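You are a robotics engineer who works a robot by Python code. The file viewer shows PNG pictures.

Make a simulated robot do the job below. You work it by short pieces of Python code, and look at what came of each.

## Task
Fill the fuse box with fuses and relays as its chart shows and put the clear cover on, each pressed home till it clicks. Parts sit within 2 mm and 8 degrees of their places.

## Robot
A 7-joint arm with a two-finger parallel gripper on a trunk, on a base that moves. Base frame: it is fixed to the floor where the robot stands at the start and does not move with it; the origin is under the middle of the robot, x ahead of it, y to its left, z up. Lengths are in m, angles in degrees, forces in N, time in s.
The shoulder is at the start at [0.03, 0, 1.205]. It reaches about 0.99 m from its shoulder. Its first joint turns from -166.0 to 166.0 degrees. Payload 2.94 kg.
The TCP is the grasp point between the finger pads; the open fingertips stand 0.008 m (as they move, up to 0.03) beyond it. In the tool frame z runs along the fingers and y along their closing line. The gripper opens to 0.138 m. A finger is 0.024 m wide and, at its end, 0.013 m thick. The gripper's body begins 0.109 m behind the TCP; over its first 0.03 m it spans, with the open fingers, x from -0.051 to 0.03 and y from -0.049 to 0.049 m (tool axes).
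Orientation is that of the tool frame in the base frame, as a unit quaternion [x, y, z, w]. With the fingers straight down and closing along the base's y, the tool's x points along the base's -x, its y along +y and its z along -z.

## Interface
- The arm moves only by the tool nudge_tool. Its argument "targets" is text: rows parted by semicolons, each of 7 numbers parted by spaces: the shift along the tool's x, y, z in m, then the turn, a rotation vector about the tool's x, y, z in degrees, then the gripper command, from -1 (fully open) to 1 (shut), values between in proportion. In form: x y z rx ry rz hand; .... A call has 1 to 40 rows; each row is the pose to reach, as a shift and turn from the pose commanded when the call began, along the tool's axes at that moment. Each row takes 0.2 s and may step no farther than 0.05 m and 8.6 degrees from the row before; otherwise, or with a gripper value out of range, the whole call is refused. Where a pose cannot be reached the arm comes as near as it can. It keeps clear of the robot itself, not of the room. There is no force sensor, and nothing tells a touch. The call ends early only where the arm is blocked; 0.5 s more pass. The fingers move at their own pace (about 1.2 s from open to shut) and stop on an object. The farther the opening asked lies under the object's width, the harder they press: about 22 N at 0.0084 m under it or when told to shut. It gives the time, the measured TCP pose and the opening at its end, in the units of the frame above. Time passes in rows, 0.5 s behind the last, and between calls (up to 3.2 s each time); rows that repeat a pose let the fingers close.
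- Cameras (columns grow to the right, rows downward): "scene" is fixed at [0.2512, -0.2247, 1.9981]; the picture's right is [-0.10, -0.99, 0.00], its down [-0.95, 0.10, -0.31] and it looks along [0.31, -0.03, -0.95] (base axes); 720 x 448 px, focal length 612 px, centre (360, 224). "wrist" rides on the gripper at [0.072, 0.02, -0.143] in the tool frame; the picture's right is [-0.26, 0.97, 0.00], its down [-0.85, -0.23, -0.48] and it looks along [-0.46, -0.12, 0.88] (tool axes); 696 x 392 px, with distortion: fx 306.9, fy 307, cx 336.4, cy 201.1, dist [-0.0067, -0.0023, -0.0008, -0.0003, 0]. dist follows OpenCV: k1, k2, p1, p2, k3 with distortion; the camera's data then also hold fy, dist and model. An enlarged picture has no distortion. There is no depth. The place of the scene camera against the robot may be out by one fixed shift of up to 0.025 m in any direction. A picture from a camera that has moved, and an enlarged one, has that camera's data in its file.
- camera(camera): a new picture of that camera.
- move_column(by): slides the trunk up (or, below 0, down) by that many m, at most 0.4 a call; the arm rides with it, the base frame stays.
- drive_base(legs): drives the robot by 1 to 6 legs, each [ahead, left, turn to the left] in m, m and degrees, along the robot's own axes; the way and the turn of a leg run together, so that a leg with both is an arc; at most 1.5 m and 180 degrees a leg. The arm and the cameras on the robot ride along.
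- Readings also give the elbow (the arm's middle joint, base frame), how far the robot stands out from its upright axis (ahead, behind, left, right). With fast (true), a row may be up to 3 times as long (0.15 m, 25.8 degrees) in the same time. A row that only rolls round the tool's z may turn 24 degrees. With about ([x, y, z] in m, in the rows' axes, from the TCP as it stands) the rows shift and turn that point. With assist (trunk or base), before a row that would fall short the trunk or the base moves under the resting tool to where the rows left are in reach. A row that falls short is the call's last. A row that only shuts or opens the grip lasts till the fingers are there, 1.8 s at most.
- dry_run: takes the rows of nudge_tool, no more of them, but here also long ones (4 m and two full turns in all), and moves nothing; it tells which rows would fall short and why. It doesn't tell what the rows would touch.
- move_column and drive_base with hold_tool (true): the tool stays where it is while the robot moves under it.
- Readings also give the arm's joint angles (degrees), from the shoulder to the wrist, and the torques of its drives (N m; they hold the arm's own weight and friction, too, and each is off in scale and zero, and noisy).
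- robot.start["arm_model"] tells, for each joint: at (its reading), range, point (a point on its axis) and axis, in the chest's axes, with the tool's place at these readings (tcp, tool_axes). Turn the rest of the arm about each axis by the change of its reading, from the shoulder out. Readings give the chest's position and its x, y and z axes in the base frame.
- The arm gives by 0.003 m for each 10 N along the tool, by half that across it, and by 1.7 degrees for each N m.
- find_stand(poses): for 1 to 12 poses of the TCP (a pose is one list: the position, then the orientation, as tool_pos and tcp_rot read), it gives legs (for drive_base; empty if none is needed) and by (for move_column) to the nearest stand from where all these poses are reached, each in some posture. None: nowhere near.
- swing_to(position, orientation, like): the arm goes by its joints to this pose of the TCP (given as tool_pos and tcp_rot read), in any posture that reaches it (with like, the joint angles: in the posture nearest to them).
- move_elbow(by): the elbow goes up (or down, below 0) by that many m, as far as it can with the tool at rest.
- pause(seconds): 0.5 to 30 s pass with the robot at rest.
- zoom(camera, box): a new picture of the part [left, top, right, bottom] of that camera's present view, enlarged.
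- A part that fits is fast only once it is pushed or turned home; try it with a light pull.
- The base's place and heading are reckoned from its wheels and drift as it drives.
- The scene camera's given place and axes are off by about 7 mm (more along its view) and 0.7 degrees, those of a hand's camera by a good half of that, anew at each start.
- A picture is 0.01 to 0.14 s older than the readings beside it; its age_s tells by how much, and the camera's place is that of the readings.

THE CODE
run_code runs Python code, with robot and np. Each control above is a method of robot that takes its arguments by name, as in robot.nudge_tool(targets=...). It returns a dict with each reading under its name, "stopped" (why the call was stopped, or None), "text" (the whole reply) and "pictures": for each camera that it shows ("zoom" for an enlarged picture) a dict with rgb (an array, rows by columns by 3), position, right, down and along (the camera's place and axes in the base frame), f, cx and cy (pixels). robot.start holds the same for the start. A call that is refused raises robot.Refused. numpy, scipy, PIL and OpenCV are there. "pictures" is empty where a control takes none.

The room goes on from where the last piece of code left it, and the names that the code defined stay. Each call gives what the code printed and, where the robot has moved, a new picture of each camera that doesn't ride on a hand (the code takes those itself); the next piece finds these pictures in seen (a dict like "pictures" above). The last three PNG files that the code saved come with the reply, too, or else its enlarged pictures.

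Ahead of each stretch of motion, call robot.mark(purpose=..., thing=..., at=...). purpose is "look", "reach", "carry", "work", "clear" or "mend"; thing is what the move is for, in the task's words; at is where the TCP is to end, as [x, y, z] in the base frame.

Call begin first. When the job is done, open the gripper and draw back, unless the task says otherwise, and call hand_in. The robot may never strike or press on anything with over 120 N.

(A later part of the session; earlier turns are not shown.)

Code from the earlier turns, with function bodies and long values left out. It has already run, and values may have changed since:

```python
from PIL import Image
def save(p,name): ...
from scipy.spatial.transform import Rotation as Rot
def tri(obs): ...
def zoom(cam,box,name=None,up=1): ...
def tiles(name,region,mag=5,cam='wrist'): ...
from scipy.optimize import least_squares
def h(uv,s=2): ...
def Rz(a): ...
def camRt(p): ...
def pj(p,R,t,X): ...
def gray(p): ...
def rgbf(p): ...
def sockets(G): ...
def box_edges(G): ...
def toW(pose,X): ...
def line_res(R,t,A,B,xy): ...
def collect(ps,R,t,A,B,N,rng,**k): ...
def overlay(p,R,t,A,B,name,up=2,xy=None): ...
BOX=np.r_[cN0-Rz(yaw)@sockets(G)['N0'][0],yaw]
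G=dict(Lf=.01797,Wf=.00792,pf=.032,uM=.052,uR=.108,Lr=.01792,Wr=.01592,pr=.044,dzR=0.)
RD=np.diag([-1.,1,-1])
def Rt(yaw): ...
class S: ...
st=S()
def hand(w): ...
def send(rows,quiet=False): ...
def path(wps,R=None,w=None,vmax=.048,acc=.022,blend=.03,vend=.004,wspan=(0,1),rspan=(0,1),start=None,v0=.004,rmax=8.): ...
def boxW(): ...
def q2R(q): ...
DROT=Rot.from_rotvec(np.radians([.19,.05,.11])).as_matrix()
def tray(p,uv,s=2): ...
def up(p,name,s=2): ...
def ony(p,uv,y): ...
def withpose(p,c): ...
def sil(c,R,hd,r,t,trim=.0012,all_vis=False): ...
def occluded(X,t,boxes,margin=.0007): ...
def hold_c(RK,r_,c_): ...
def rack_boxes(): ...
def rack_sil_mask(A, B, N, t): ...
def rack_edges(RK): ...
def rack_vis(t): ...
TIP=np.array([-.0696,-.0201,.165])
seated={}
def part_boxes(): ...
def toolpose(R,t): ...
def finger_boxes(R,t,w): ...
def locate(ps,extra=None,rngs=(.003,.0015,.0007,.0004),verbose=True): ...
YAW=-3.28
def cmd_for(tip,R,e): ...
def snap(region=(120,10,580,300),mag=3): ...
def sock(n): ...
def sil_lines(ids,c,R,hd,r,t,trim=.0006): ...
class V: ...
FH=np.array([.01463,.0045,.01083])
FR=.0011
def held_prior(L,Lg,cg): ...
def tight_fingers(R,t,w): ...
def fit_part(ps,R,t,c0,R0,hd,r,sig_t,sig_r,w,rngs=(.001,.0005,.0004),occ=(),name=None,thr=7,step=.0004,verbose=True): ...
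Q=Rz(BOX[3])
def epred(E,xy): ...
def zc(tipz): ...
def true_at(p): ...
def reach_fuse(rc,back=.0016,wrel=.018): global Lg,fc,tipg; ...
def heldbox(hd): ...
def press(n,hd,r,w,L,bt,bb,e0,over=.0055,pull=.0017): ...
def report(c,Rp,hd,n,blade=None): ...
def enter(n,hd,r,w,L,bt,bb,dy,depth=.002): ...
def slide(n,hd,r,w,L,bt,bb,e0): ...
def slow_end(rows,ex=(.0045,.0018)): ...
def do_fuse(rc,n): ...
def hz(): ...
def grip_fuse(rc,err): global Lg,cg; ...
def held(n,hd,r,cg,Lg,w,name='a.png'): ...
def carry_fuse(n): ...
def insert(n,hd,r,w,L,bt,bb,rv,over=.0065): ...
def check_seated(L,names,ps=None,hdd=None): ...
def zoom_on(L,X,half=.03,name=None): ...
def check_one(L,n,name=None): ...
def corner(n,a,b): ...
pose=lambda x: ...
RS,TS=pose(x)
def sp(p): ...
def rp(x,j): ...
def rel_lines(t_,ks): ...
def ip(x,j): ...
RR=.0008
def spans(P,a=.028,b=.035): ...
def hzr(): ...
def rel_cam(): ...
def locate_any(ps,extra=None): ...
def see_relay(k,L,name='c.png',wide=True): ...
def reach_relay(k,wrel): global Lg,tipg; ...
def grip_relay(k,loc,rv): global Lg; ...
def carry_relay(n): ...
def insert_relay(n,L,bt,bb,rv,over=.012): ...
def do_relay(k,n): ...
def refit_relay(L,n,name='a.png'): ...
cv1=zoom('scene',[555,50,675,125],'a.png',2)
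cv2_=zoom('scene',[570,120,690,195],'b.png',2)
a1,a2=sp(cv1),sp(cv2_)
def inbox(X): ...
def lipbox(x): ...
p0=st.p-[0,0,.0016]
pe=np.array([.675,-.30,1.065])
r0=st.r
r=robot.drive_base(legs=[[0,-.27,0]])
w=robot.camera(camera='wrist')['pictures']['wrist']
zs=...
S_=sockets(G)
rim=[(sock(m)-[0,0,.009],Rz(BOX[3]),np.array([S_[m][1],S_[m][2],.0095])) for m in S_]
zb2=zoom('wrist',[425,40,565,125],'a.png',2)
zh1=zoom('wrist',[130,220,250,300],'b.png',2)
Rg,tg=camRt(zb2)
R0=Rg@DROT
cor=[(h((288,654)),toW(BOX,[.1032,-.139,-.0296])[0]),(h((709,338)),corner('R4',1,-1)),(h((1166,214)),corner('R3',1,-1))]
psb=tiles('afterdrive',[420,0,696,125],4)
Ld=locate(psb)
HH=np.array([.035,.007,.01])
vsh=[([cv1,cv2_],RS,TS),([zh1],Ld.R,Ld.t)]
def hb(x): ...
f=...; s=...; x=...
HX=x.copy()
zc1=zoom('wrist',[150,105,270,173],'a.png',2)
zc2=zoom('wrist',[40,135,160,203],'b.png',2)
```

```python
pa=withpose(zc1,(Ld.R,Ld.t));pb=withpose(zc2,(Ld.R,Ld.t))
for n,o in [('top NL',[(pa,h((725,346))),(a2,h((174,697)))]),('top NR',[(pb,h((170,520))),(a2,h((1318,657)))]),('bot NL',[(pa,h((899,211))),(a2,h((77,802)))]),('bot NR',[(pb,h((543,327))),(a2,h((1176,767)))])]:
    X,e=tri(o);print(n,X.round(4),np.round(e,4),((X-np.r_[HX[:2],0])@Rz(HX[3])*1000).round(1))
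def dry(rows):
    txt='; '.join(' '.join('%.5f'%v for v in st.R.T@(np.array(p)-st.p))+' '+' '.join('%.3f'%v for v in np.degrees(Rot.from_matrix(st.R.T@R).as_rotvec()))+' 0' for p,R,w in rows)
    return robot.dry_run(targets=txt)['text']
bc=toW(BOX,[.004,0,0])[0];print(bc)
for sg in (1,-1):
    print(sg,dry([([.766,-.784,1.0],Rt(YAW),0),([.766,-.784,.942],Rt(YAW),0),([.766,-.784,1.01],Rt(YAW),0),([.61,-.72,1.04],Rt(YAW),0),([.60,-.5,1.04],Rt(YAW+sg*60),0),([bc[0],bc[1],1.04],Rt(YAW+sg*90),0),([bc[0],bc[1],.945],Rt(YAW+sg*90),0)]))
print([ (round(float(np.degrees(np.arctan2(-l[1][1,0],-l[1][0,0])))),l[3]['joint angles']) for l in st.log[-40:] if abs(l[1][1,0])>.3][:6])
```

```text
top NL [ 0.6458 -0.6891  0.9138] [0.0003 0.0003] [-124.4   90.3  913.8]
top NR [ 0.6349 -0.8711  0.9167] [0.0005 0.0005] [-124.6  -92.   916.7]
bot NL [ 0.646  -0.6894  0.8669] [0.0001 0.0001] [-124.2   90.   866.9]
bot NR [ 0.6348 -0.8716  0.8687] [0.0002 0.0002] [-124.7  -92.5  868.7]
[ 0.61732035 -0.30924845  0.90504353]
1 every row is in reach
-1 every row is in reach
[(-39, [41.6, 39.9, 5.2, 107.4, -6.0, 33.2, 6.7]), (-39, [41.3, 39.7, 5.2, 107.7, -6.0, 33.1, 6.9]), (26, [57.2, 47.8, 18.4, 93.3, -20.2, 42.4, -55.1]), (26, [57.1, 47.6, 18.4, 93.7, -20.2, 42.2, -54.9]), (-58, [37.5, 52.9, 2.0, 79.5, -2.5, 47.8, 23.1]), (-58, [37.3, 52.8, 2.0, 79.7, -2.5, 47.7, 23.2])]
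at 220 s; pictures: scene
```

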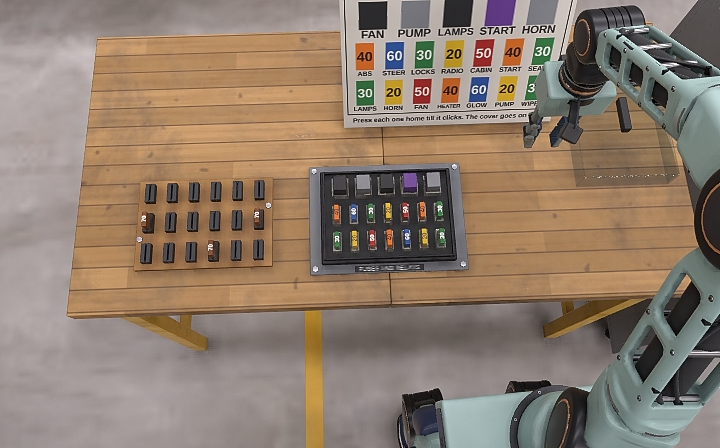

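```python
tipg=np.array([.7652,-.7872,.9185]);e=np.array([-.0012,-.0028,.009])
pg=cmd_for(tipg,Rt(-3.37),e)
rows=path([pg+[-.005,.005,.065],pg],Rt(-3.37),.034,blend=.04,vend=.003)
print([np.round(x[0],3).tolist() for x in rows])
st.thing='clear cover';robot.mark(purpose='reach',thing=st.thing,at=true_at(pg))
send(rows)
def by_reading(p):
    Rg,tg=camRt(p);L=S();L.R=Rg@DROT;L.t=tg+np.array([.0032,-.0003,.0015]);L.Rtool,L.tip=toolpose(L.R,L.t);L.e=L.tip-(st.p+st.R@[0,0,.03])
    print('by readings: tip',L.tip.round(4),'e',(L.e*1000).round(2),'er',np.degrees(Rot.from_matrix(L.Rtool@st.R.T).as_rotvec()).round(2));return L
zH=zoom('wrist',[235,95,435,255]);Lc=by_reading(zH)
HH=HX[4:7].copy();HR=.00025
c0=np.array([HX[0],HX[1],HX[2]-HH[2]])
c,Rp=fit_part([zH],Lc.R,Lc.t,c0,Rz(HX[3]),HH,HR,np.array([.002,.002,.002]),np.array([.15,.15,1]),.034,rngs=(.003,.0015,.0007,.0004),name='a.png')
loc=Lc.Rtool.T@(c-Lc.tip);print('handle in tool',(loc*1000).round(2),np.degrees(Rot.from_matrix(RD@Lc.Rtool.T@Rp).as_rotvec()).round(2))
w=robot.camera(camera='wrist')['pictures']['wrist']; save(w,'d.png')
```

```text
[[0.679, -0.581, 1.061], [0.693, -0.614, 1.052], [0.711, -0.657, 1.04], [0.728, -0.699, 1.027], [0.745, -0.74, 1.016], [0.757, -0.769, 1.0], [0.764, -0.782, 0.971], [0.766, -0.784, 0.949], [0.766, -0.784, 0.94]]
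t 222.4 cmd [ 0.7664 -0.7844  0.9395] meas [0.7676, -0.787, 0.94] [0.028, 1.0, -0.001, -0.002] w 0.0332 tq [-0.51, -22.74, 0.96, -7.31, 0.11, 0.0, 0.05] stopped None
by readings: tip [ 0.7659 -0.7877  0.9188] e [-0.47 -3.26  9.29] er [-0.23  0.09  0.22]
part n [165   6  31  29  35  38] edge med [-0.16, 0.29, -0.01, 0.02, -0.01, 0.03] inl 0.62 dx [ 0.78  0.13 -0.24] dr [0.06 0.   0.12]
handle in tool [ 0.53  1.13 -8.95] [ 0.3  -0.08 -0.09]
at 222 s; pictures: scene, a.png, d.png
```

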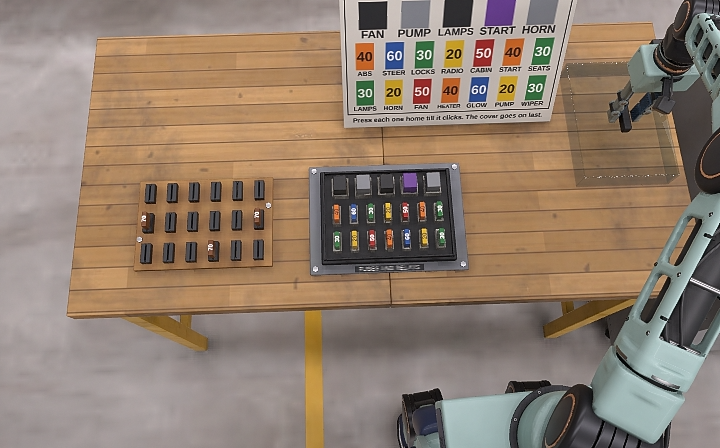

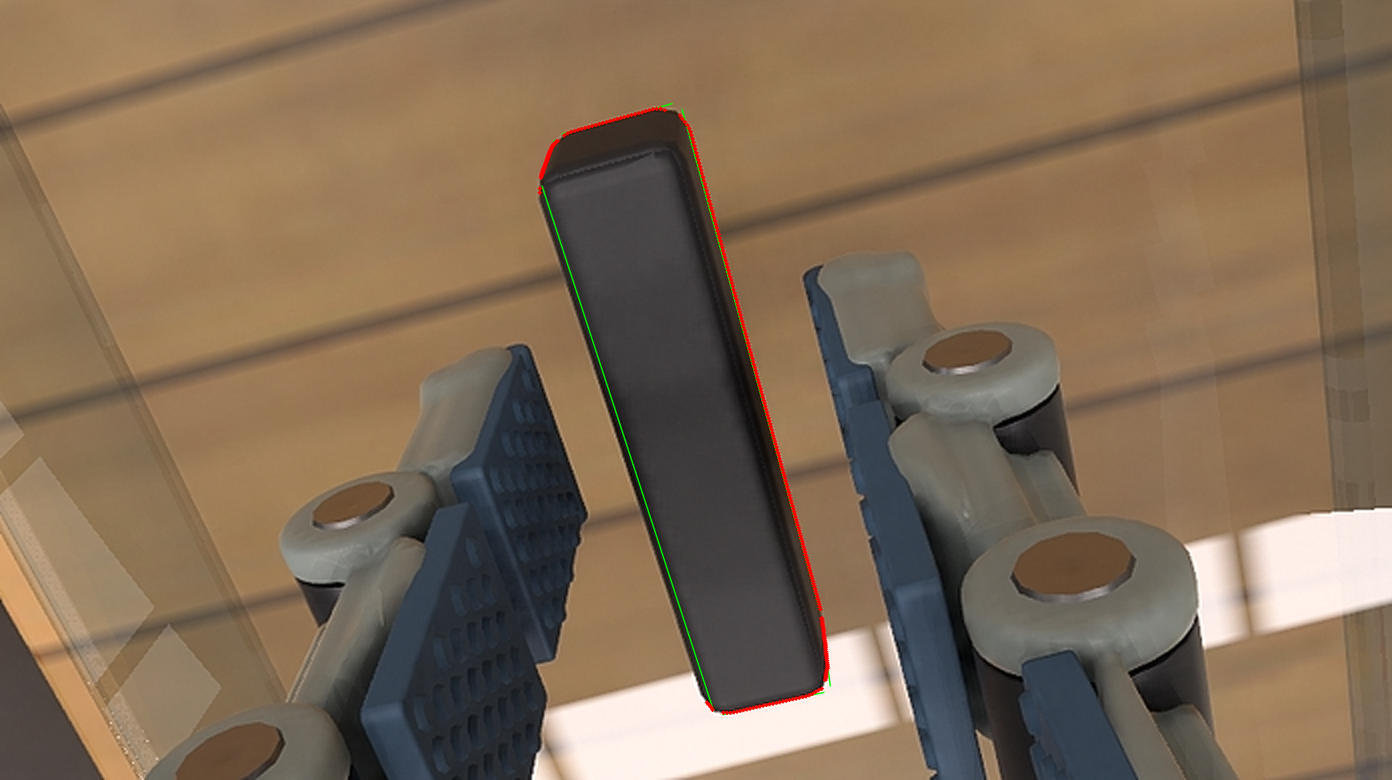

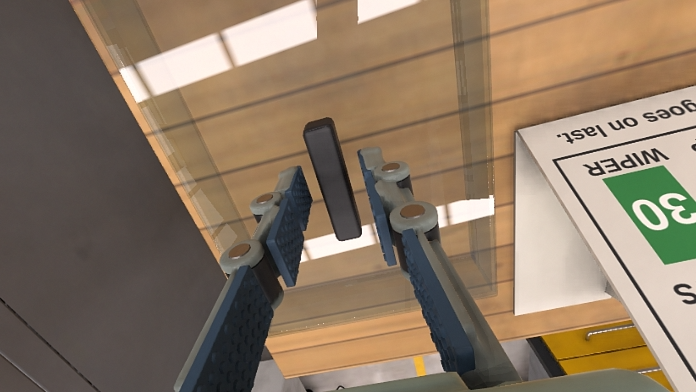

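```python
vsh=[([cv1,cv2_],RS,TS),([zh1],Ld.R,Ld.t),([zH],Lc.R,Lc.t)]
x=np.r_[HX[:4],.035,.0075,.0095,.0015,np.zeros(6)];x[11:14]=-Rz(HX[3])@[.0008,0,0]
for rng in (.0015,.001,.0005):
    obs=[]
    for j,(ps_,R_,t_) in enumerate(vsh):
        t2_=t_+(x[5+3*j:8+3*j] if j else 0)
        c,Rp,hd,r_=hb(x);ids=sil(c,Rp,hd,r_,t2_);A,B,N=sil_lines(ids,c,Rp,hd,r_,t2_,trim=.0015)
        i,xy,m=collect(ps_,R_,t2_,A,B,N,rng,pol=-1,thr=10,step_m=.001);obs.append((R_,t_,ids,i,xy))
    def f(x):
        o=[]
        for j,(R_,t_,ids,i,xy) in enumerate(obs):
            t2_=t_+(x[5+3*j:8+3*j] if j else 0)
            A,B,N=sil_lines(ids,*hb(x),t2_,trim=.0015);o.append(line_res(R_,t2_,A[i],B[i],xy))
        return np.r_[np.concatenate(o)*1000,x[8:11]*200,x[11:14]*100,(x[7]-.0015)*200]
    s=least_squares(f,x,loss='cauchy',f_scale=max(.08,rng*200),x_scale=1e-3);x=s.x;print(len(s.fun),np.median(abs(s.fun)).round(3),x[:3].round(4),np.degrees(x[3]).round(2),(x[4:]*1000).round(2))
HX=x.copy();HH=x[4:7].copy();HR=x[7]
c0=np.array([HX[0],HX[1],HX[2]-HH[2]])-x[11:14]
c,Rp=fit_part([zH],Lc.R,Lc.t,c0,Rz(HX[3]),HH,HR,np.array([.002,.002,.002]),np.array([.15,.15,1]),.034,rngs=(.0007,.0004),name='a.png')
loc=Lc.Rtool.T@(c-Lc.tip);print('handle in tool',(loc*1000).round(2),np.degrees(Rot.from_matrix(RD@Lc.Rtool.T@Rp).as_rotvec()).round(2))
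assert abs(loc[1])<.003
p=st.p+st.R@np.array([.7*loc[0],.9*loc[1],0])
send([(p,st.R,.024),(p,st.R,0)])
zH2=zoom('wrist',[235,95,435,255]);Lc2=by_reading(zH2)
l0=loc*[.3,0,1]+[0,.0001,0]
c,Rp=fit_part([zH2],Lc2.R,Lc2.t,Lc2.tip+Lc2.Rtool@l0,Lc2.Rtool@RD,HH,HR,np.array([.001,.0003,.001]),np.array([.3,.3,.4]),st.r['gripper_width'],rngs=(.0012,.0006,.0004),name='b.png')
st.loc=Lc2.Rtool.T@(c-Lc2.tip);st.Rl=Lc2.Rtool.T@Rp;print('in hand',(st.loc*1000).round(2),np.degrees(Rot.from_matrix(RD@st.Rl).as_rotvec()).round(2))
```

```text
527 0.073 [ 0.7635 -0.7853  0.9393] -3.4 [34.29  7.64  8.91  1.3  -0.13 -0.57 -0.56 -1.74  1.43  1.74]
519 0.069 [ 0.7634 -0.7852  0.9395] -3.4 [34.28  7.64  8.91  1.31 -0.17 -0.57 -0.5  -1.85  1.52  1.93]
519 0.02 [ 0.7602 -0.7823  0.9447] -3.39 [33.6   7.55  8.86  1.37 -0.58 -2.   -0.21 -3.89  3.96  4.45]
part n [158 158  27  27  34  34] edge med [-0.01, 0.0, 0.01, -0.01, 0.01, 0.01] inl 0.96 dx [ 0.02 -0.02 -0.07] dr [ 0.01  0.01 -0.05]
handle in tool [  1.95   1.23 -12.57] [ 0.24 -0.07 -0.28]
t 223.7 cmd [ 0.7651 -0.7832  0.9395] meas [0.7653, -0.7859, 0.9395] [0.028, 1.0, -0.001, -0.002] w 0.0159 tq [-0.4, -24.78, 1.14, -8.43, 0.16, 0.05, 0.03] stopped None
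by readings: tip [ 0.7641 -0.7848  0.9204] e [-0.98 -1.6  10.85] er [-0.22  0.12  0.14]
part n [ 51 114  18  27   0  34] edge med [-0.03, -0.01, 0.02, -0.02, -0.0] inl 0.91 dx [0.67 0.59 0.3 ] dr [ 0.03 -0.03 -0.25]
in hand [ -0.08   0.69 -12.87] [ 0.03 -0.03 -0.25]
at 224 s; pictures: scene, a.png, b.png
```

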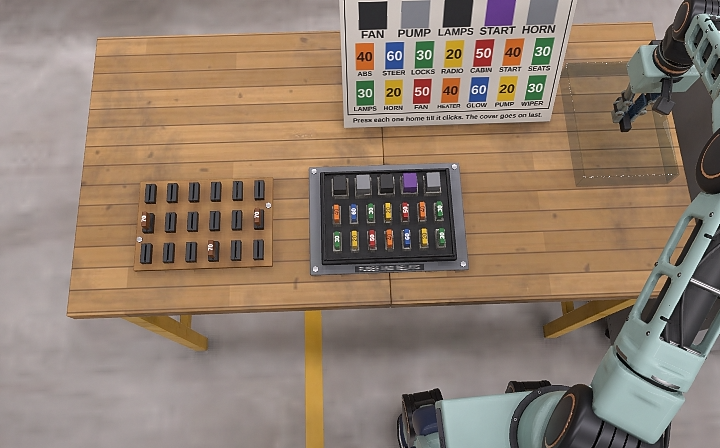

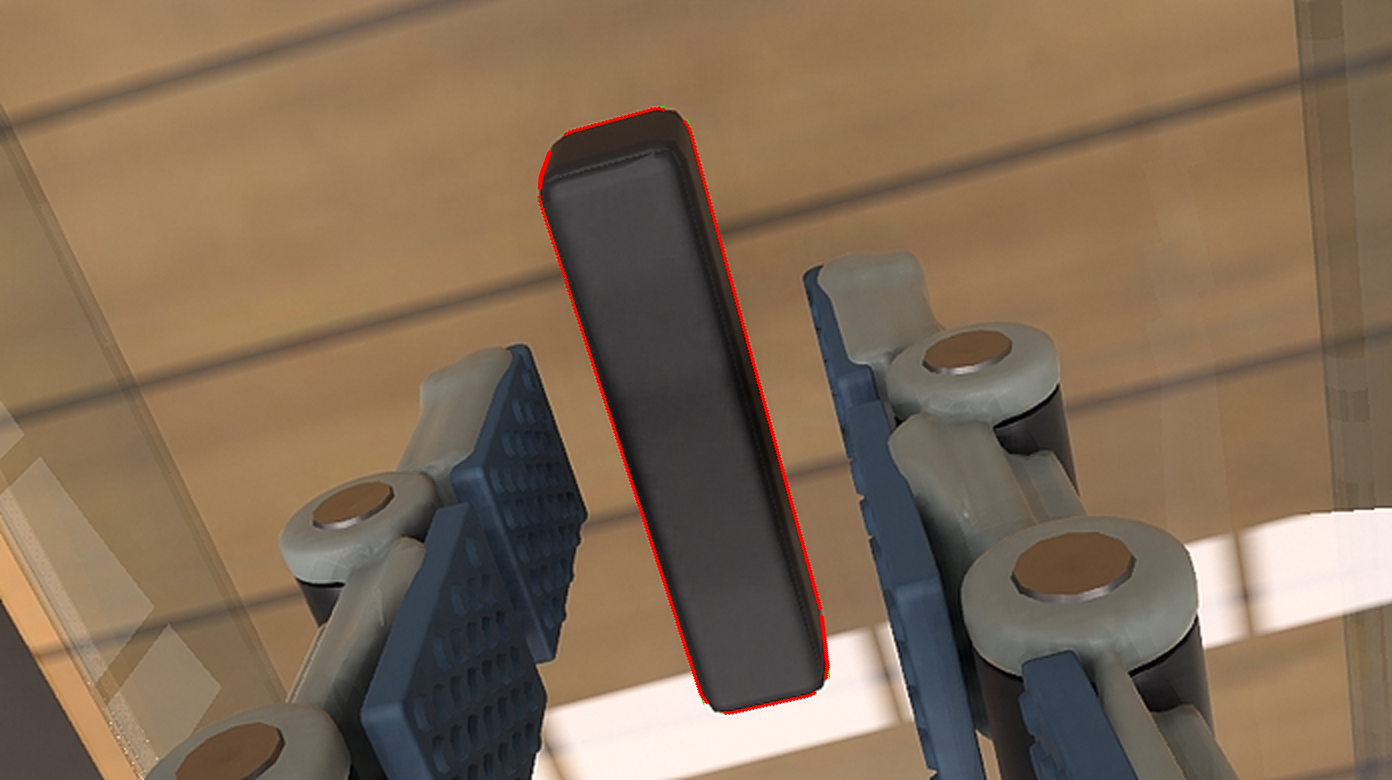

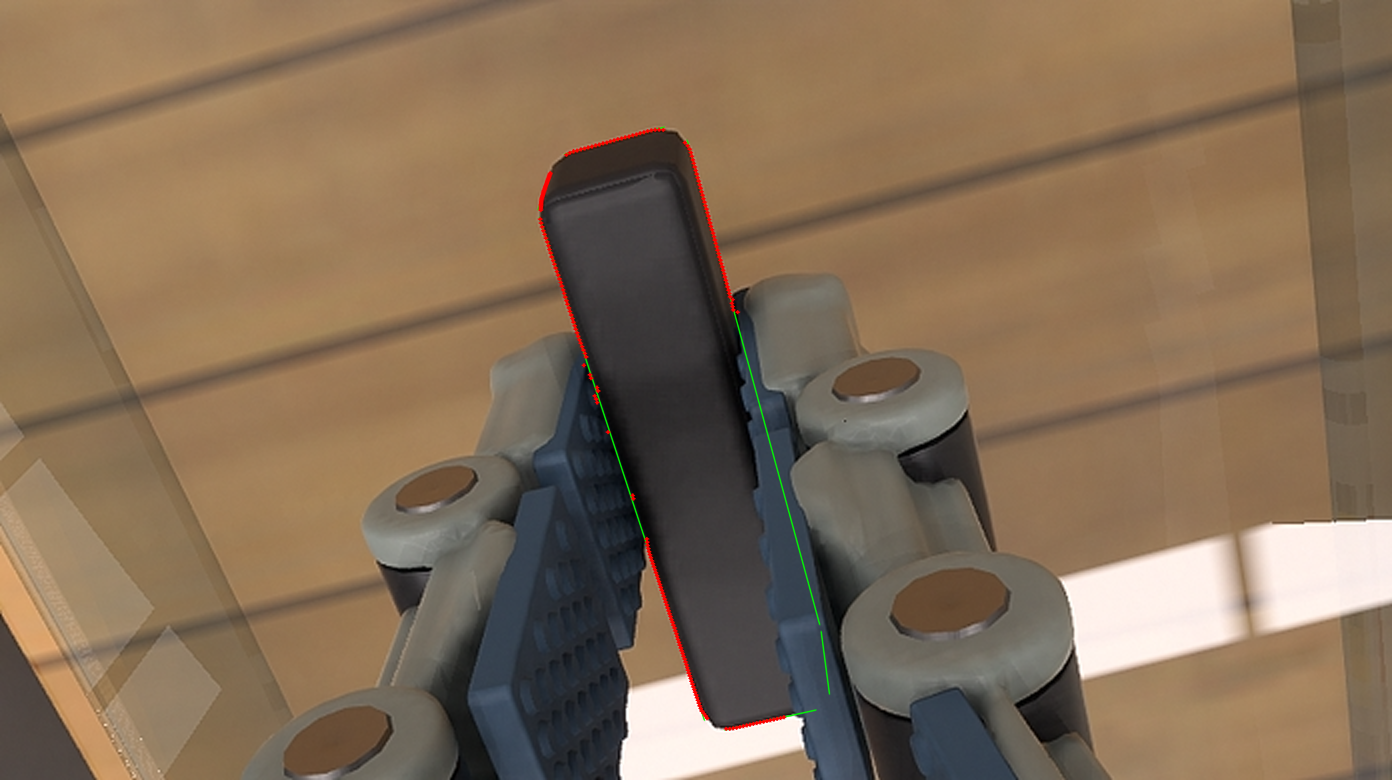

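```python
k=1.04;HH=HX[4:7]*k;HR=HX[7]*k
l0=(TIP+st.loc)*k-TIP
c,Rp=fit_part([zH2],Lc2.R,Lc2.t,Lc2.tip+Lc2.Rtool@l0,Lc2.Rtool@st.Rl,HH,HR,np.array([.001,.0003,.001]),np.array([.3,.3,.4]),st.r['gripper_width'],rngs=(.0006,.0004))
st.loc=Lc2.Rtool.T@(c-Lc2.tip);st.Rl=Lc2.Rtool.T@Rp;print('in hand',(st.loc*1000).round(2),np.degrees(Rot.from_matrix(RD@st.Rl).as_rotvec()).round(2),HH,c)
CA,CB,CHT=.1255,.0915,.0475
def rectE(a,b,z):
    P=np.array([[a,b,z],[-a,b,z],[-a,-b,z],[a,-b,z]]);return P,np.roll(P,-1,0)
def cover_lines(o,Rc):
    A=[];B=[]
    for a,b,z in [(CA,CB,CHT),(CA,CB,0),(CA-.003,CB-.003,.0)]:
        P,P2=rectE(a,b,z)
        for p,q in zip(P,P2):
            for s in np.arange(6)/6: A.append(p+(q-p)*s);B.append(p+(q-p)*(s+.08))
    return np.array(A)@Rc.T+o,np.array(B)@Rc.T+o
oc=c-Rp[:,2]*(HH[2]+CHT);print('cover bottom centre',oc)
zk=[zoom('wrist',[400,250,540,329]),zoom('wrist',[220,275,360,354]),zoom('wrist',[100,30,240,109]),zoom('wrist',[410,20,550,99])]
A,B=cover_lines(oc,Rp)
ims=[overlay(p,Lc2.R,Lc2.t,A,B,None) for p in zk]
Image.fromarray(ims[0]).save('a.png');Image.fromarray(ims[2]).save('b.png');Image.fromarray(ims[3]).save('c.png')
```

```text
part n [ 52 121  20  29   0  35] edge med [-0.01, 0.01, 0.01, -0.01, 0.0] inl 0.91 dx [-0.03  0.03  0.07] dr [0.01 0.02 0.  ]
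in hand [-2.84 -0.06 -6.86] [ 0.05 -0.01 -0.24] [0.03494733 0.00784962 0.00920993] [ 0.76696587 -0.78501169  0.9272054 ]
cover bottom centre [ 0.7668617  -0.78517948  0.87049582]
at 224 s; pictures: a.png, b.png, c.png
```

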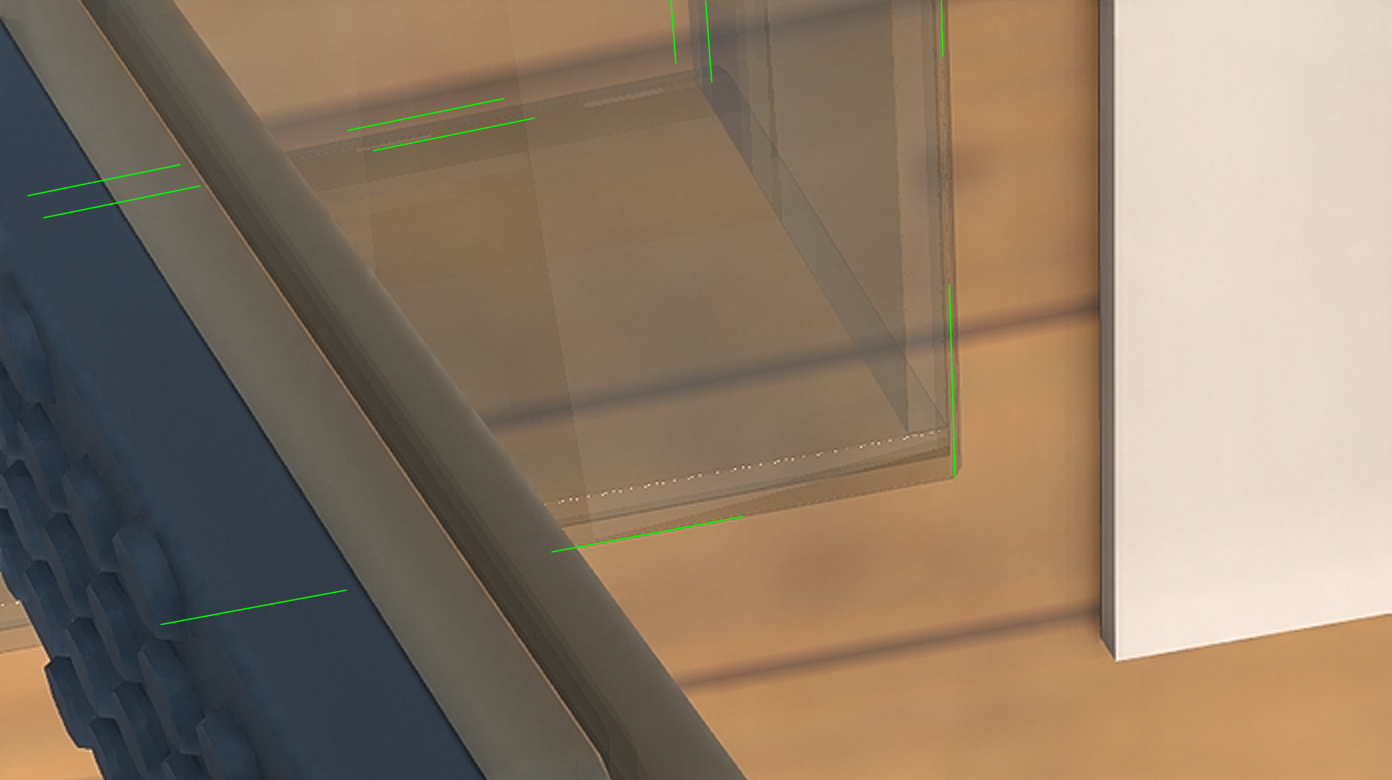

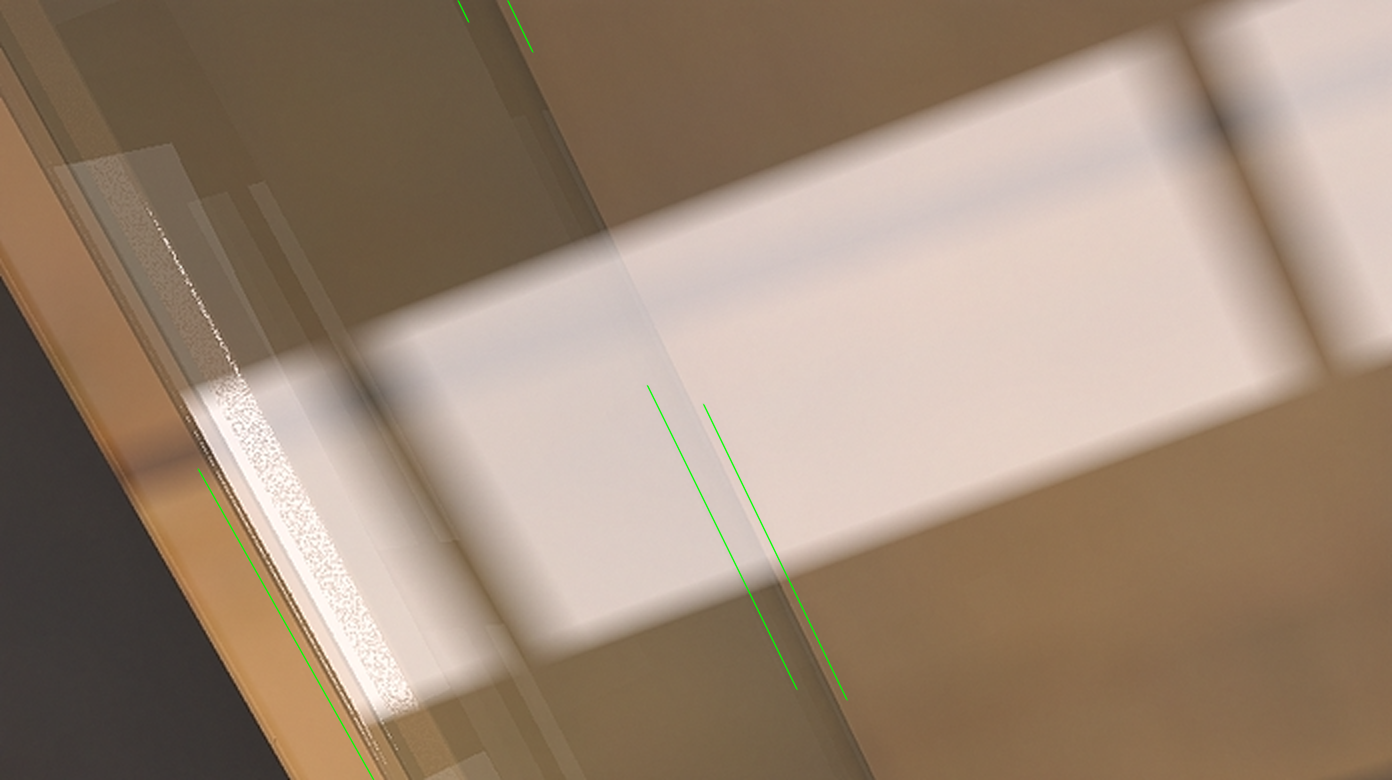

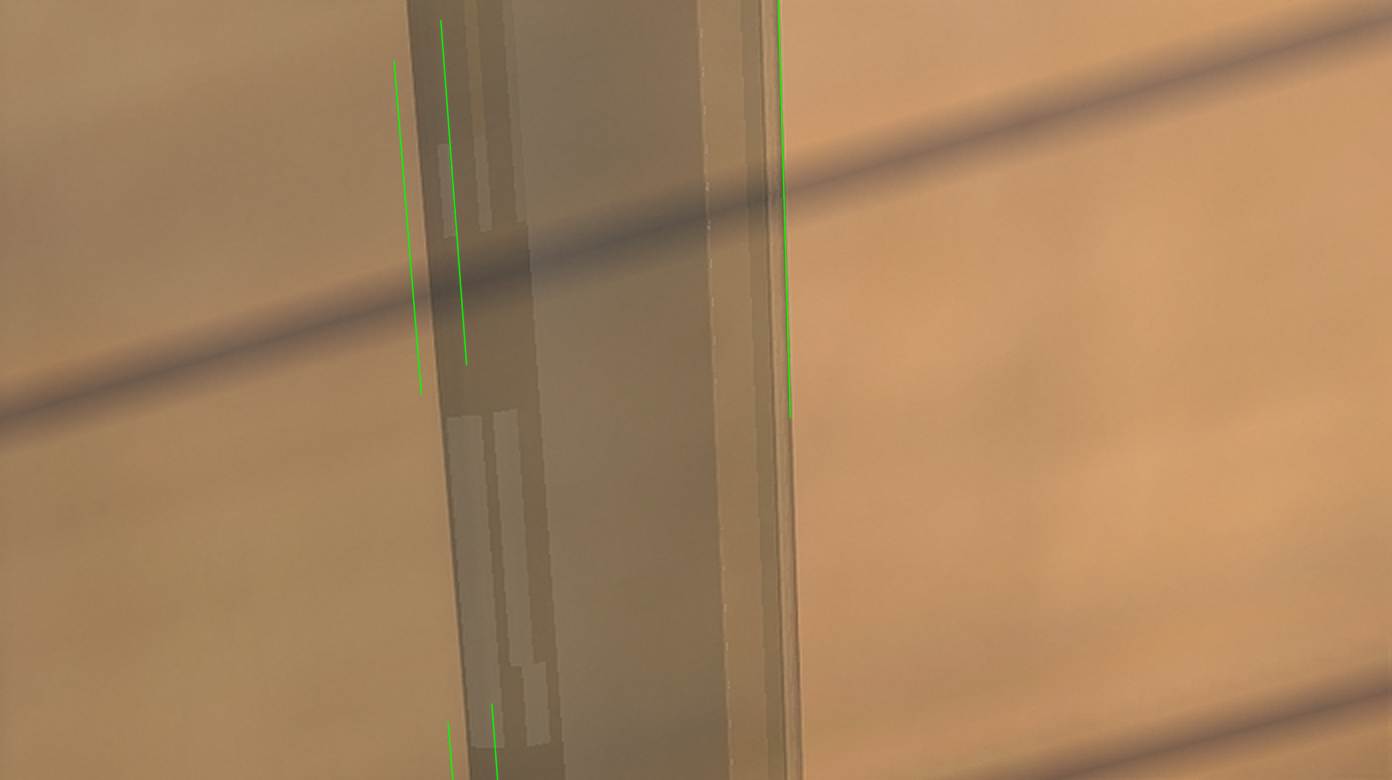

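```python
CG=np.array([CA,CB,.003,CHT])  # half length, half width, height of the inner silhouette edge, top height
def cov_edges(o,Rc,g):
    A=[];B=[];N=[]
    for a,b,z,sg in [(g[0],g[1],g[3]-.0005,-1),(g[0]-.003,g[1]-.003,g[2],1)]:
        P,P2=rectE(a,b,z)
        for p,q in zip(P,P2):
            d=(q-p)/np.linalg.norm(q-p);n=np.array([d[1],-d[0],0])
            A.append(p+d*.008);B.append(q-d*.008);N.append(n*sg)   # brighter side -> darker side
    return np.array(A)@Rc.T+o,np.array(B)@Rc.T+o,np.array(N)@Rc.T
def fit_cover(ps,L,o0,R0,g0,free_g=True,sig=(.0007,.0005,.0007),sigr=(.3,.4,.3),rngs=(.0012,.0007,.0005),thr=2.5,use=None):
    x=np.zeros(10);fb=finger_boxes(L.R,L.t,st.r['gripper_width'])
    hub=o0+R0@[0,0,CHT]
    def pose(x):
        Rc=R0@Rot.from_rotvec(x[3:6]).as_matrix();return hub+R0@x[:3]-Rc@[0,0,CHT],Rc,g0+x[6:]
    sg=np.r_[sig,np.radians(sigr),np.array([.0005,.0005,.003,.0005]) if free_g else np.ones(4)*1e-5]
    for rng in rngs:
        A,B,N=cov_edges(*pose(x))
        i,xy,m=collect(ps,L.R,L.t,A,B,N,rng,thr=thr,step_m=.002,vis=lambda X,t,ix:~occluded(X,t,fb,.002)&(np.isin(ix,use) if use is not None else True))
        cnt=np.bincount(i,minlength=8);wt=np.sqrt(np.minimum(1,6/np.maximum(cnt,1)))[i];fs=max(.12,rng*200)
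        def raw(x):
            A,B,N=cov_edges(*pose(x));return line_res(L.R,L.t,A[i],B[i],xy)*1000
        def f(x):
            e=raw(x);e=np.sign(e)*fs*np.sqrt(np.log1p((e/fs)**2));return np.r_[e*wt/.15,x/sg]
        x=least_squares(f,x,x_scale=1e-3).x
    res=raw(x);print('cover n',cnt,'med',[round(float(np.median(res[i==k])),2) for k in range(8) if cnt[k]],'inl %.2f'%(abs(res)<.15).mean(),'dx',(x[:3]*1000).round(2),'dr',np.degrees(x[3:6]).round(2),'g',((g0+x[6:])*1000).round(2))
    return pose(x)+(xy,)
psc=tiles('cov',[70,0,520,350],3.5)
o,Rc,g,xy=fit_cover(psc+zk,Lc2,oc,Rp,CG)
st.co=Lc2.Rtool.T@(o-Lc2.tip);st.cR=Lc2.Rtool.T@Rc;CG=g
print('cover bottom in tool',(st.co*1000).round(2),np.degrees(Rot.from_matrix(RD@st.cR).as_rotvec()).round(2),'world',o.round(4),np.degrees(Rot.from_matrix(Rc).as_rotvec()).round(2))
A,B,N=cov_edges(o,Rc,g)
overlay(zk[0],Lc2.R,Lc2.t,A,B,'a.png',xy=xy);overlay(zk[1],Lc2.R,Lc2.t,A,B,'b.png',xy=xy);overlay(zk[3],Lc2.R,Lc2.t,A,B,'c.png',xy=xy);
```

```text
cover n [ 81   0 104  21  88   0 163   0] med [-0.01, 0.01, -0.0, 0.01, -0.01] inl 0.99 dx [-0.05  0.09  0.04] dr [ 0.22 -0.17  0.07] g [125.47  91.61   2.03  47.55]
cover bottom in tool [-2.94  0.26 49.81] [ 0.27 -0.18 -0.17] world [ 0.767  -0.7849  0.8705] [ 0.04 -0.07 -3.4 ]
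at 224 s; pictures: a.png, b.png, c.png
```

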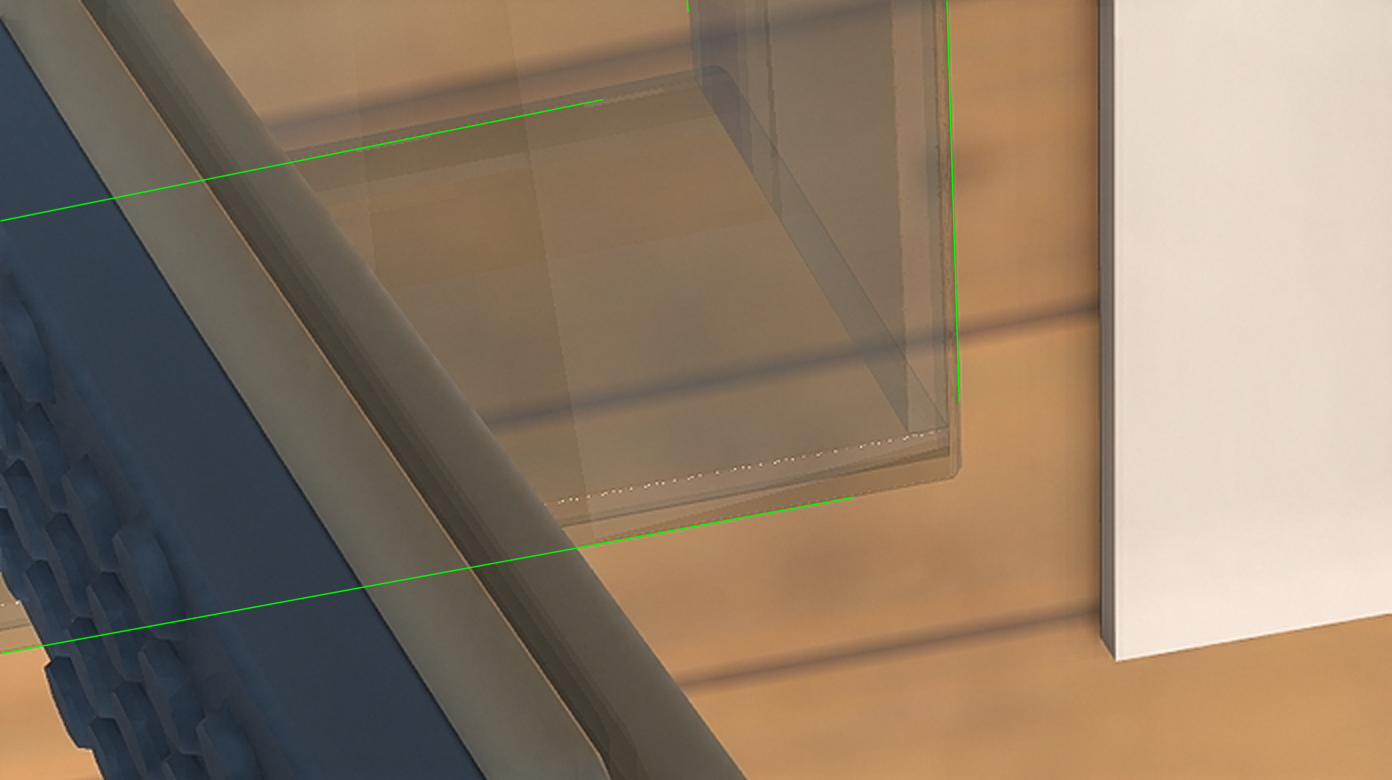

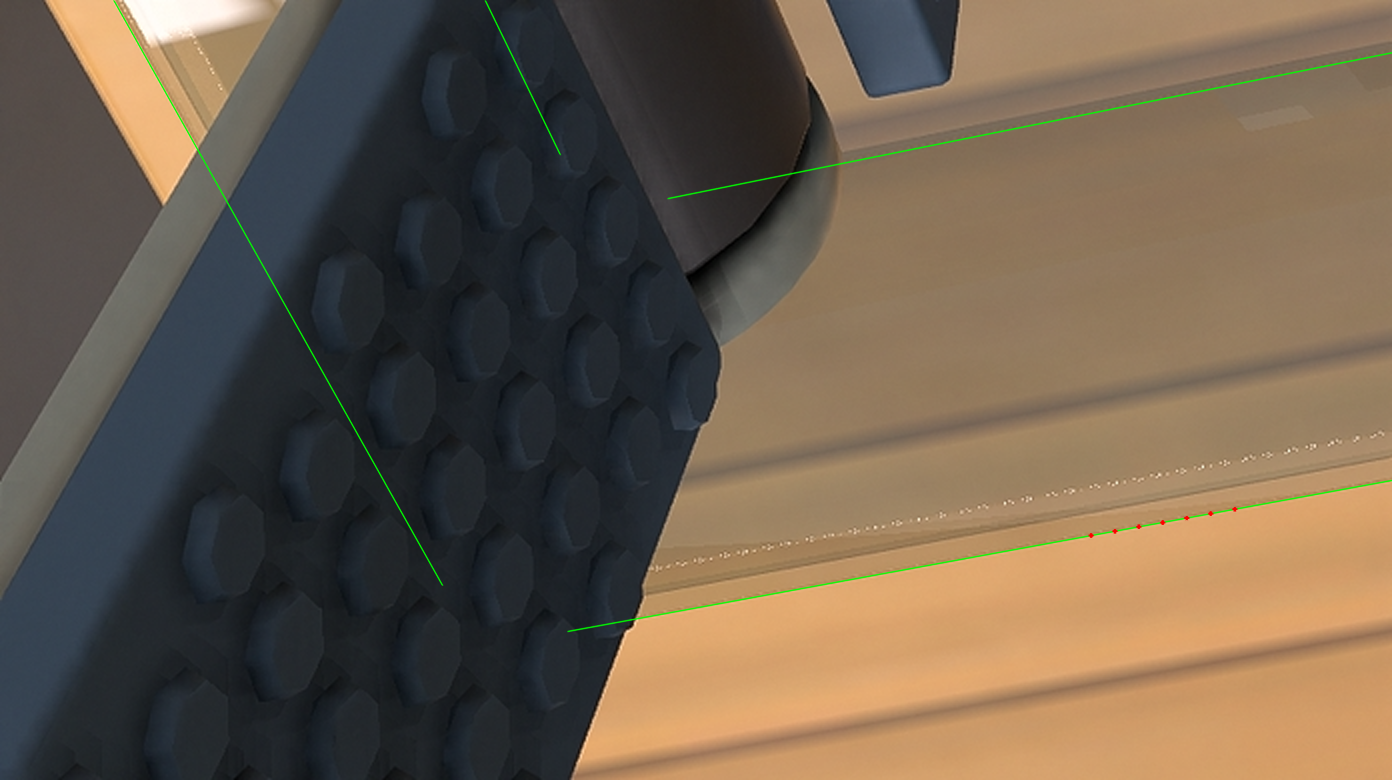

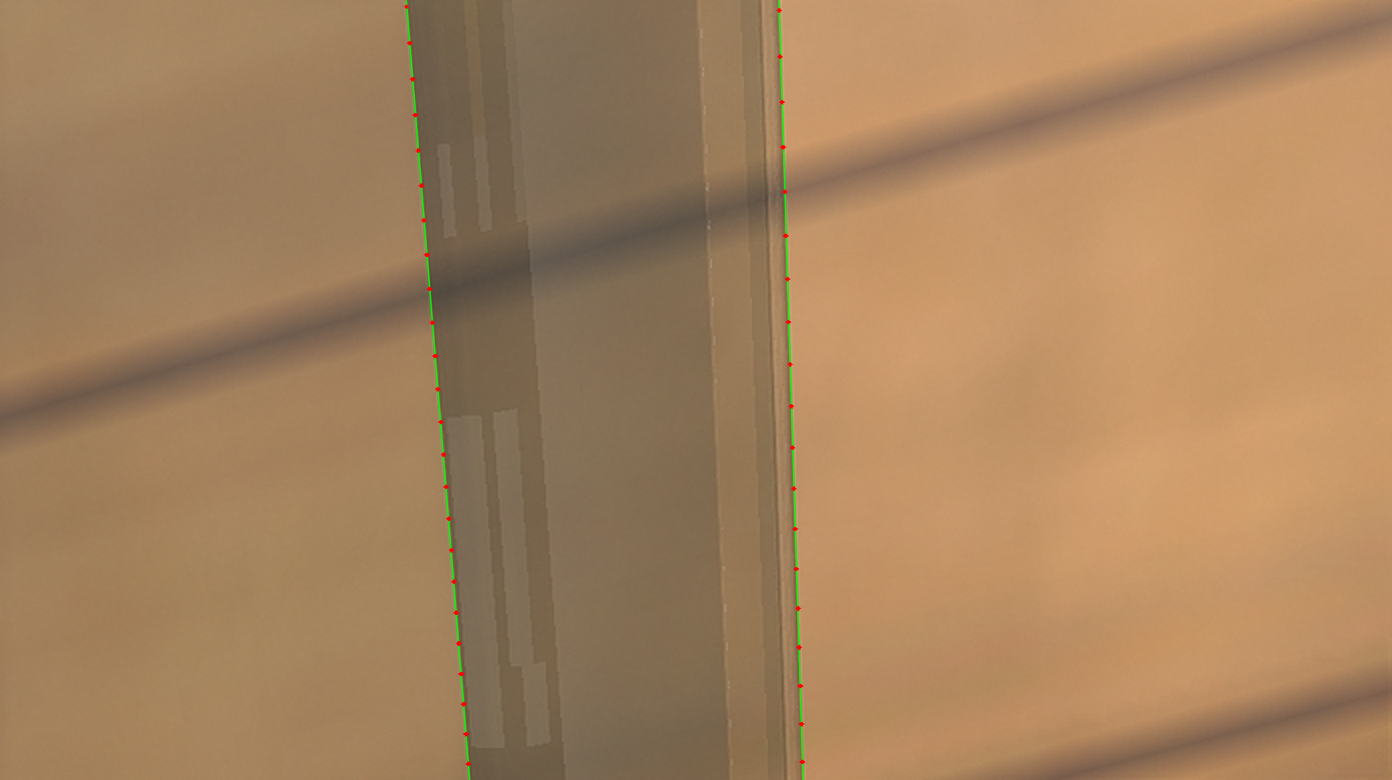

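```python
Rcov=Rz(BOX[3]+np.pi/2);Rh=Rcov@st.cR.T
Rh=Rot.from_rotvec(np.radians([.1,-.1,-.15])).as_matrix()@Rh
bc=toW(BOX,[.004,0,0])[0]
oh=np.array([bc[0],bc[1],BOX[2]-.008+.008]);tiph=oh-Rcov@st.cR.T@st.co
ph=cmd_for(tiph,Rh,np.array([-.0012,-.002,.009]))
P=[st.p,st.p+[0,0,.05],[.612,-.785,1.045],[ph[0]-.005,ph[1]-.12,1.05],[ph[0],ph[1],1.05],ph]
Ln=np.linalg.norm(np.diff(np.array(P),axis=0),axis=1).sum()
rows=slow_end(path(P[1:],Rh,0.,blend=[.03,.07,.04,.035],vmax=.042,acc=.016,vend=.002,v0=.003,rspan=(.2/Ln,1-.09/Ln),rmax=7.5))
for p,R,w in rows:
    tip=p+R@[0,0,.03]+[-.001,-.002,.009];o=tip+R@st.co;C=rectE(CA,CB,0)[0]@(R@st.cR).T+o
    pts=np.concatenate([np.linspace(C[k],C[(k+1)%4],30) for k in range(4)])
    d=np.maximum(.795+.059*(pts[:,1]+.665)-pts[:,0],(-.667-.059*(pts[:,0]-.8))-pts[:,1]).min()
    print(np.round(o,3),round(float(np.degrees(np.arctan2(-R[1,0],-R[0,0]))),1),'chart gap %.3f'%d)
print(len(rows),dry(rows))
```

```text
[ 0.767 -0.785  0.879] -3.4 chart gap 0.028
[ 0.765 -0.785  0.904] -3.4 chart gap 0.029
[ 0.751 -0.785  0.923] -3.4 chart gap 0.030
[ 0.722 -0.786  0.935] -3.4 chart gap 0.032
[ 0.683 -0.786  0.949] -3.4 chart gap 0.035
[ 0.649 -0.781  0.961] -3.4 chart gap 0.032
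[ 0.627 -0.765  0.97 ] -2.3 chart gap 0.037
[ 0.616 -0.737  0.974] 1.8 chart gap 0.052
[ 0.614 -0.697  0.975] 8.8 chart gap 0.049
[ 0.614 -0.661  0.976] 16.1 chart gap 0.038
[ 0.614 -0.629  0.976] 23.4 chart gap 0.029
[ 0.614 -0.599  0.977] 30.8 chart gap 0.029
[ 0.614 -0.569  0.977] 38.1 chart gap 0.032
[ 0.614 -0.54   0.978] 45.5 chart gap 0.037
[ 0.614 -0.51   0.978] 52.8 chart gap 0.044
[ 0.614 -0.48   0.978] 60.2 chart gap 0.054
[ 0.614 -0.448  0.979] 67.5 chart gap 0.066
[ 0.614 -0.412  0.979] 74.9 chart gap 0.080
[ 0.615 -0.372  0.979] 81.7 chart gap 0.095
[ 0.616 -0.341  0.979] 85.9 chart gap 0.104
[ 0.617 -0.319  0.972] 86.7 chart gap 0.106
[ 0.618 -0.31   0.952] 86.7 chart gap 0.107
[ 0.618 -0.309  0.927] 86.7 chart gap 0.107
[ 0.618 -0.309  0.91 ] 86.7 chart gap 0.107
[ 0.618 -0.309  0.907] 86.7 chart gap 0.107
[ 0.618 -0.309  0.905] 86.7 chart gap 0.107
26 every row is in reach
at 224 s; pictures: scene
```

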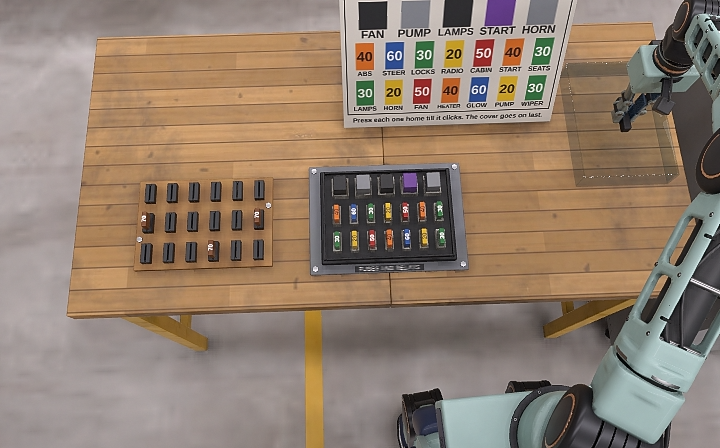

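```python
robot.mark(purpose='carry',thing='clear cover',at=true_at(ph))
send(rows)
w=robot.camera(camera='wrist')['pictures']['wrist']; save(w,'d.png')
def see_cover(names=('a.png','b.png','c.png')):
    ps=tiles('cov2',[70,0,560,350],3.5)
    def hbx(R,t):
        Rtool,tip=toolpose(R,t);return [(tip+Rtool@st.loc,Rtool,HH+.002)]
    L=locate(ps,extra=hbx,rngs=(.004,.002,.001,.0005))
    zH=zoom('wrist',[235,95,435,255])
    c,Rp=fit_part([zH],L.R,L.t,L.tip+L.Rtool@st.loc,L.Rtool@st.Rl,HH,HR,np.array([.0005,.0003,.001]),np.array([.3,1,.3]),st.r['gripper_width'],rngs=(.001,.0005,.0003),name=names[0])
    # cover carried with the handle
    dR=Rp@(L.Rtool@st.Rl).T;ch=L.tip+L.Rtool@st.loc
    o0=c+dR@(L.tip+L.Rtool@st.co-ch);R0=dR@L.Rtool@st.cR
    def rep(tag,o,Rc):
        d=Q.T@(o-np.array([bc[0],bc[1],BOX[2]-.017]));rv=np.degrees(Rot.from_matrix(Q.T@Rc@Rz(-np.pi/2)).as_rotvec());print(tag,'bottom vs ledge',(d*1000).round(2),'rot',rv.round(2));return d,rv
    rep('by tool',L.tip+L.Rtool@st.co,L.Rtool@st.cR);d,rv=rep('by handle',o0,R0)
    o,Rc,g,xy=fit_cover(ps,L,o0,R0,CG,free_g=False,sig=(.0004,.0004,.0006),sigr=(.2,.4,.2),rngs=(.0007,.0004),thr=2)
    d2,rv2=rep('by edges',o,Rc)
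    L.o,L.Rc,L.cxy=o,Rc,xy
    return L,d,rv,d2,rv2
L,d,rv,d2,rv2=see_cover()
zk2=[zoom('wrist',[400,20,540,99]),zoom('wrist',[110,30,250,109])]
A,B,N=cov_edges(L.o,L.Rc,CG)
overlay(zk2[0],L.R,L.t,A,B,'b.png',xy=L.cxy);overlay(zk2[1],L.R,L.t,A,B,'c.png',xy=L.cxy);save(w,'d.png')
```

```text
t 229.6 cmd [ 0.6182 -0.31    0.9759] meas [0.6172, -0.3137, 0.9765] [-0.687, 0.727, -0.002, -0.001] w 0.0159 tq [-0.32, -16.61, 3.15, -6.23, 0.13, 0.02, 0.05] stopped None
loc n 422 18 med 0.032 inl 0.97 drot [-0.07  0.01  0.03] dt [-0.6  0.6  0.8] | tip [ 0.6176 -0.314   0.9551] e [-0.78 -3.94  9.19] er [ 0.05  0.13 -0.09]
part n [ 40 111  14  29   0  25] edge med [0.01, -0.2, 0.04, -0.02, 0.02] inl 0.54 dx [-0.2   0.16  0.83] dr [-0.11 -0.84  0.2 ]
by tool bottom vs ledge [ 0.51 -1.78 17.2 ] rot [ 0.15  0.03 -0.24]
by handle bottom vs ledge [ 0.46 -1.15 18.03] rot [ 0.98 -0.08 -0.03]
cover n [ 32   0  80   8  29   0 120   1] med [-0.03, 0.02, 0.02, -0.05, -0.04, -0.08] inl 0.83 dx [ 0.42  0.07 -0.29] dr [ 0.14 -0.08  0.28] g [125.47  91.61   2.03  47.55]
by edges bottom vs ledge [ 0.27 -0.65 17.75] rot [1.07 0.06 0.25]
at 230 s; pictures: scene, b.png, c.png, d.png
```

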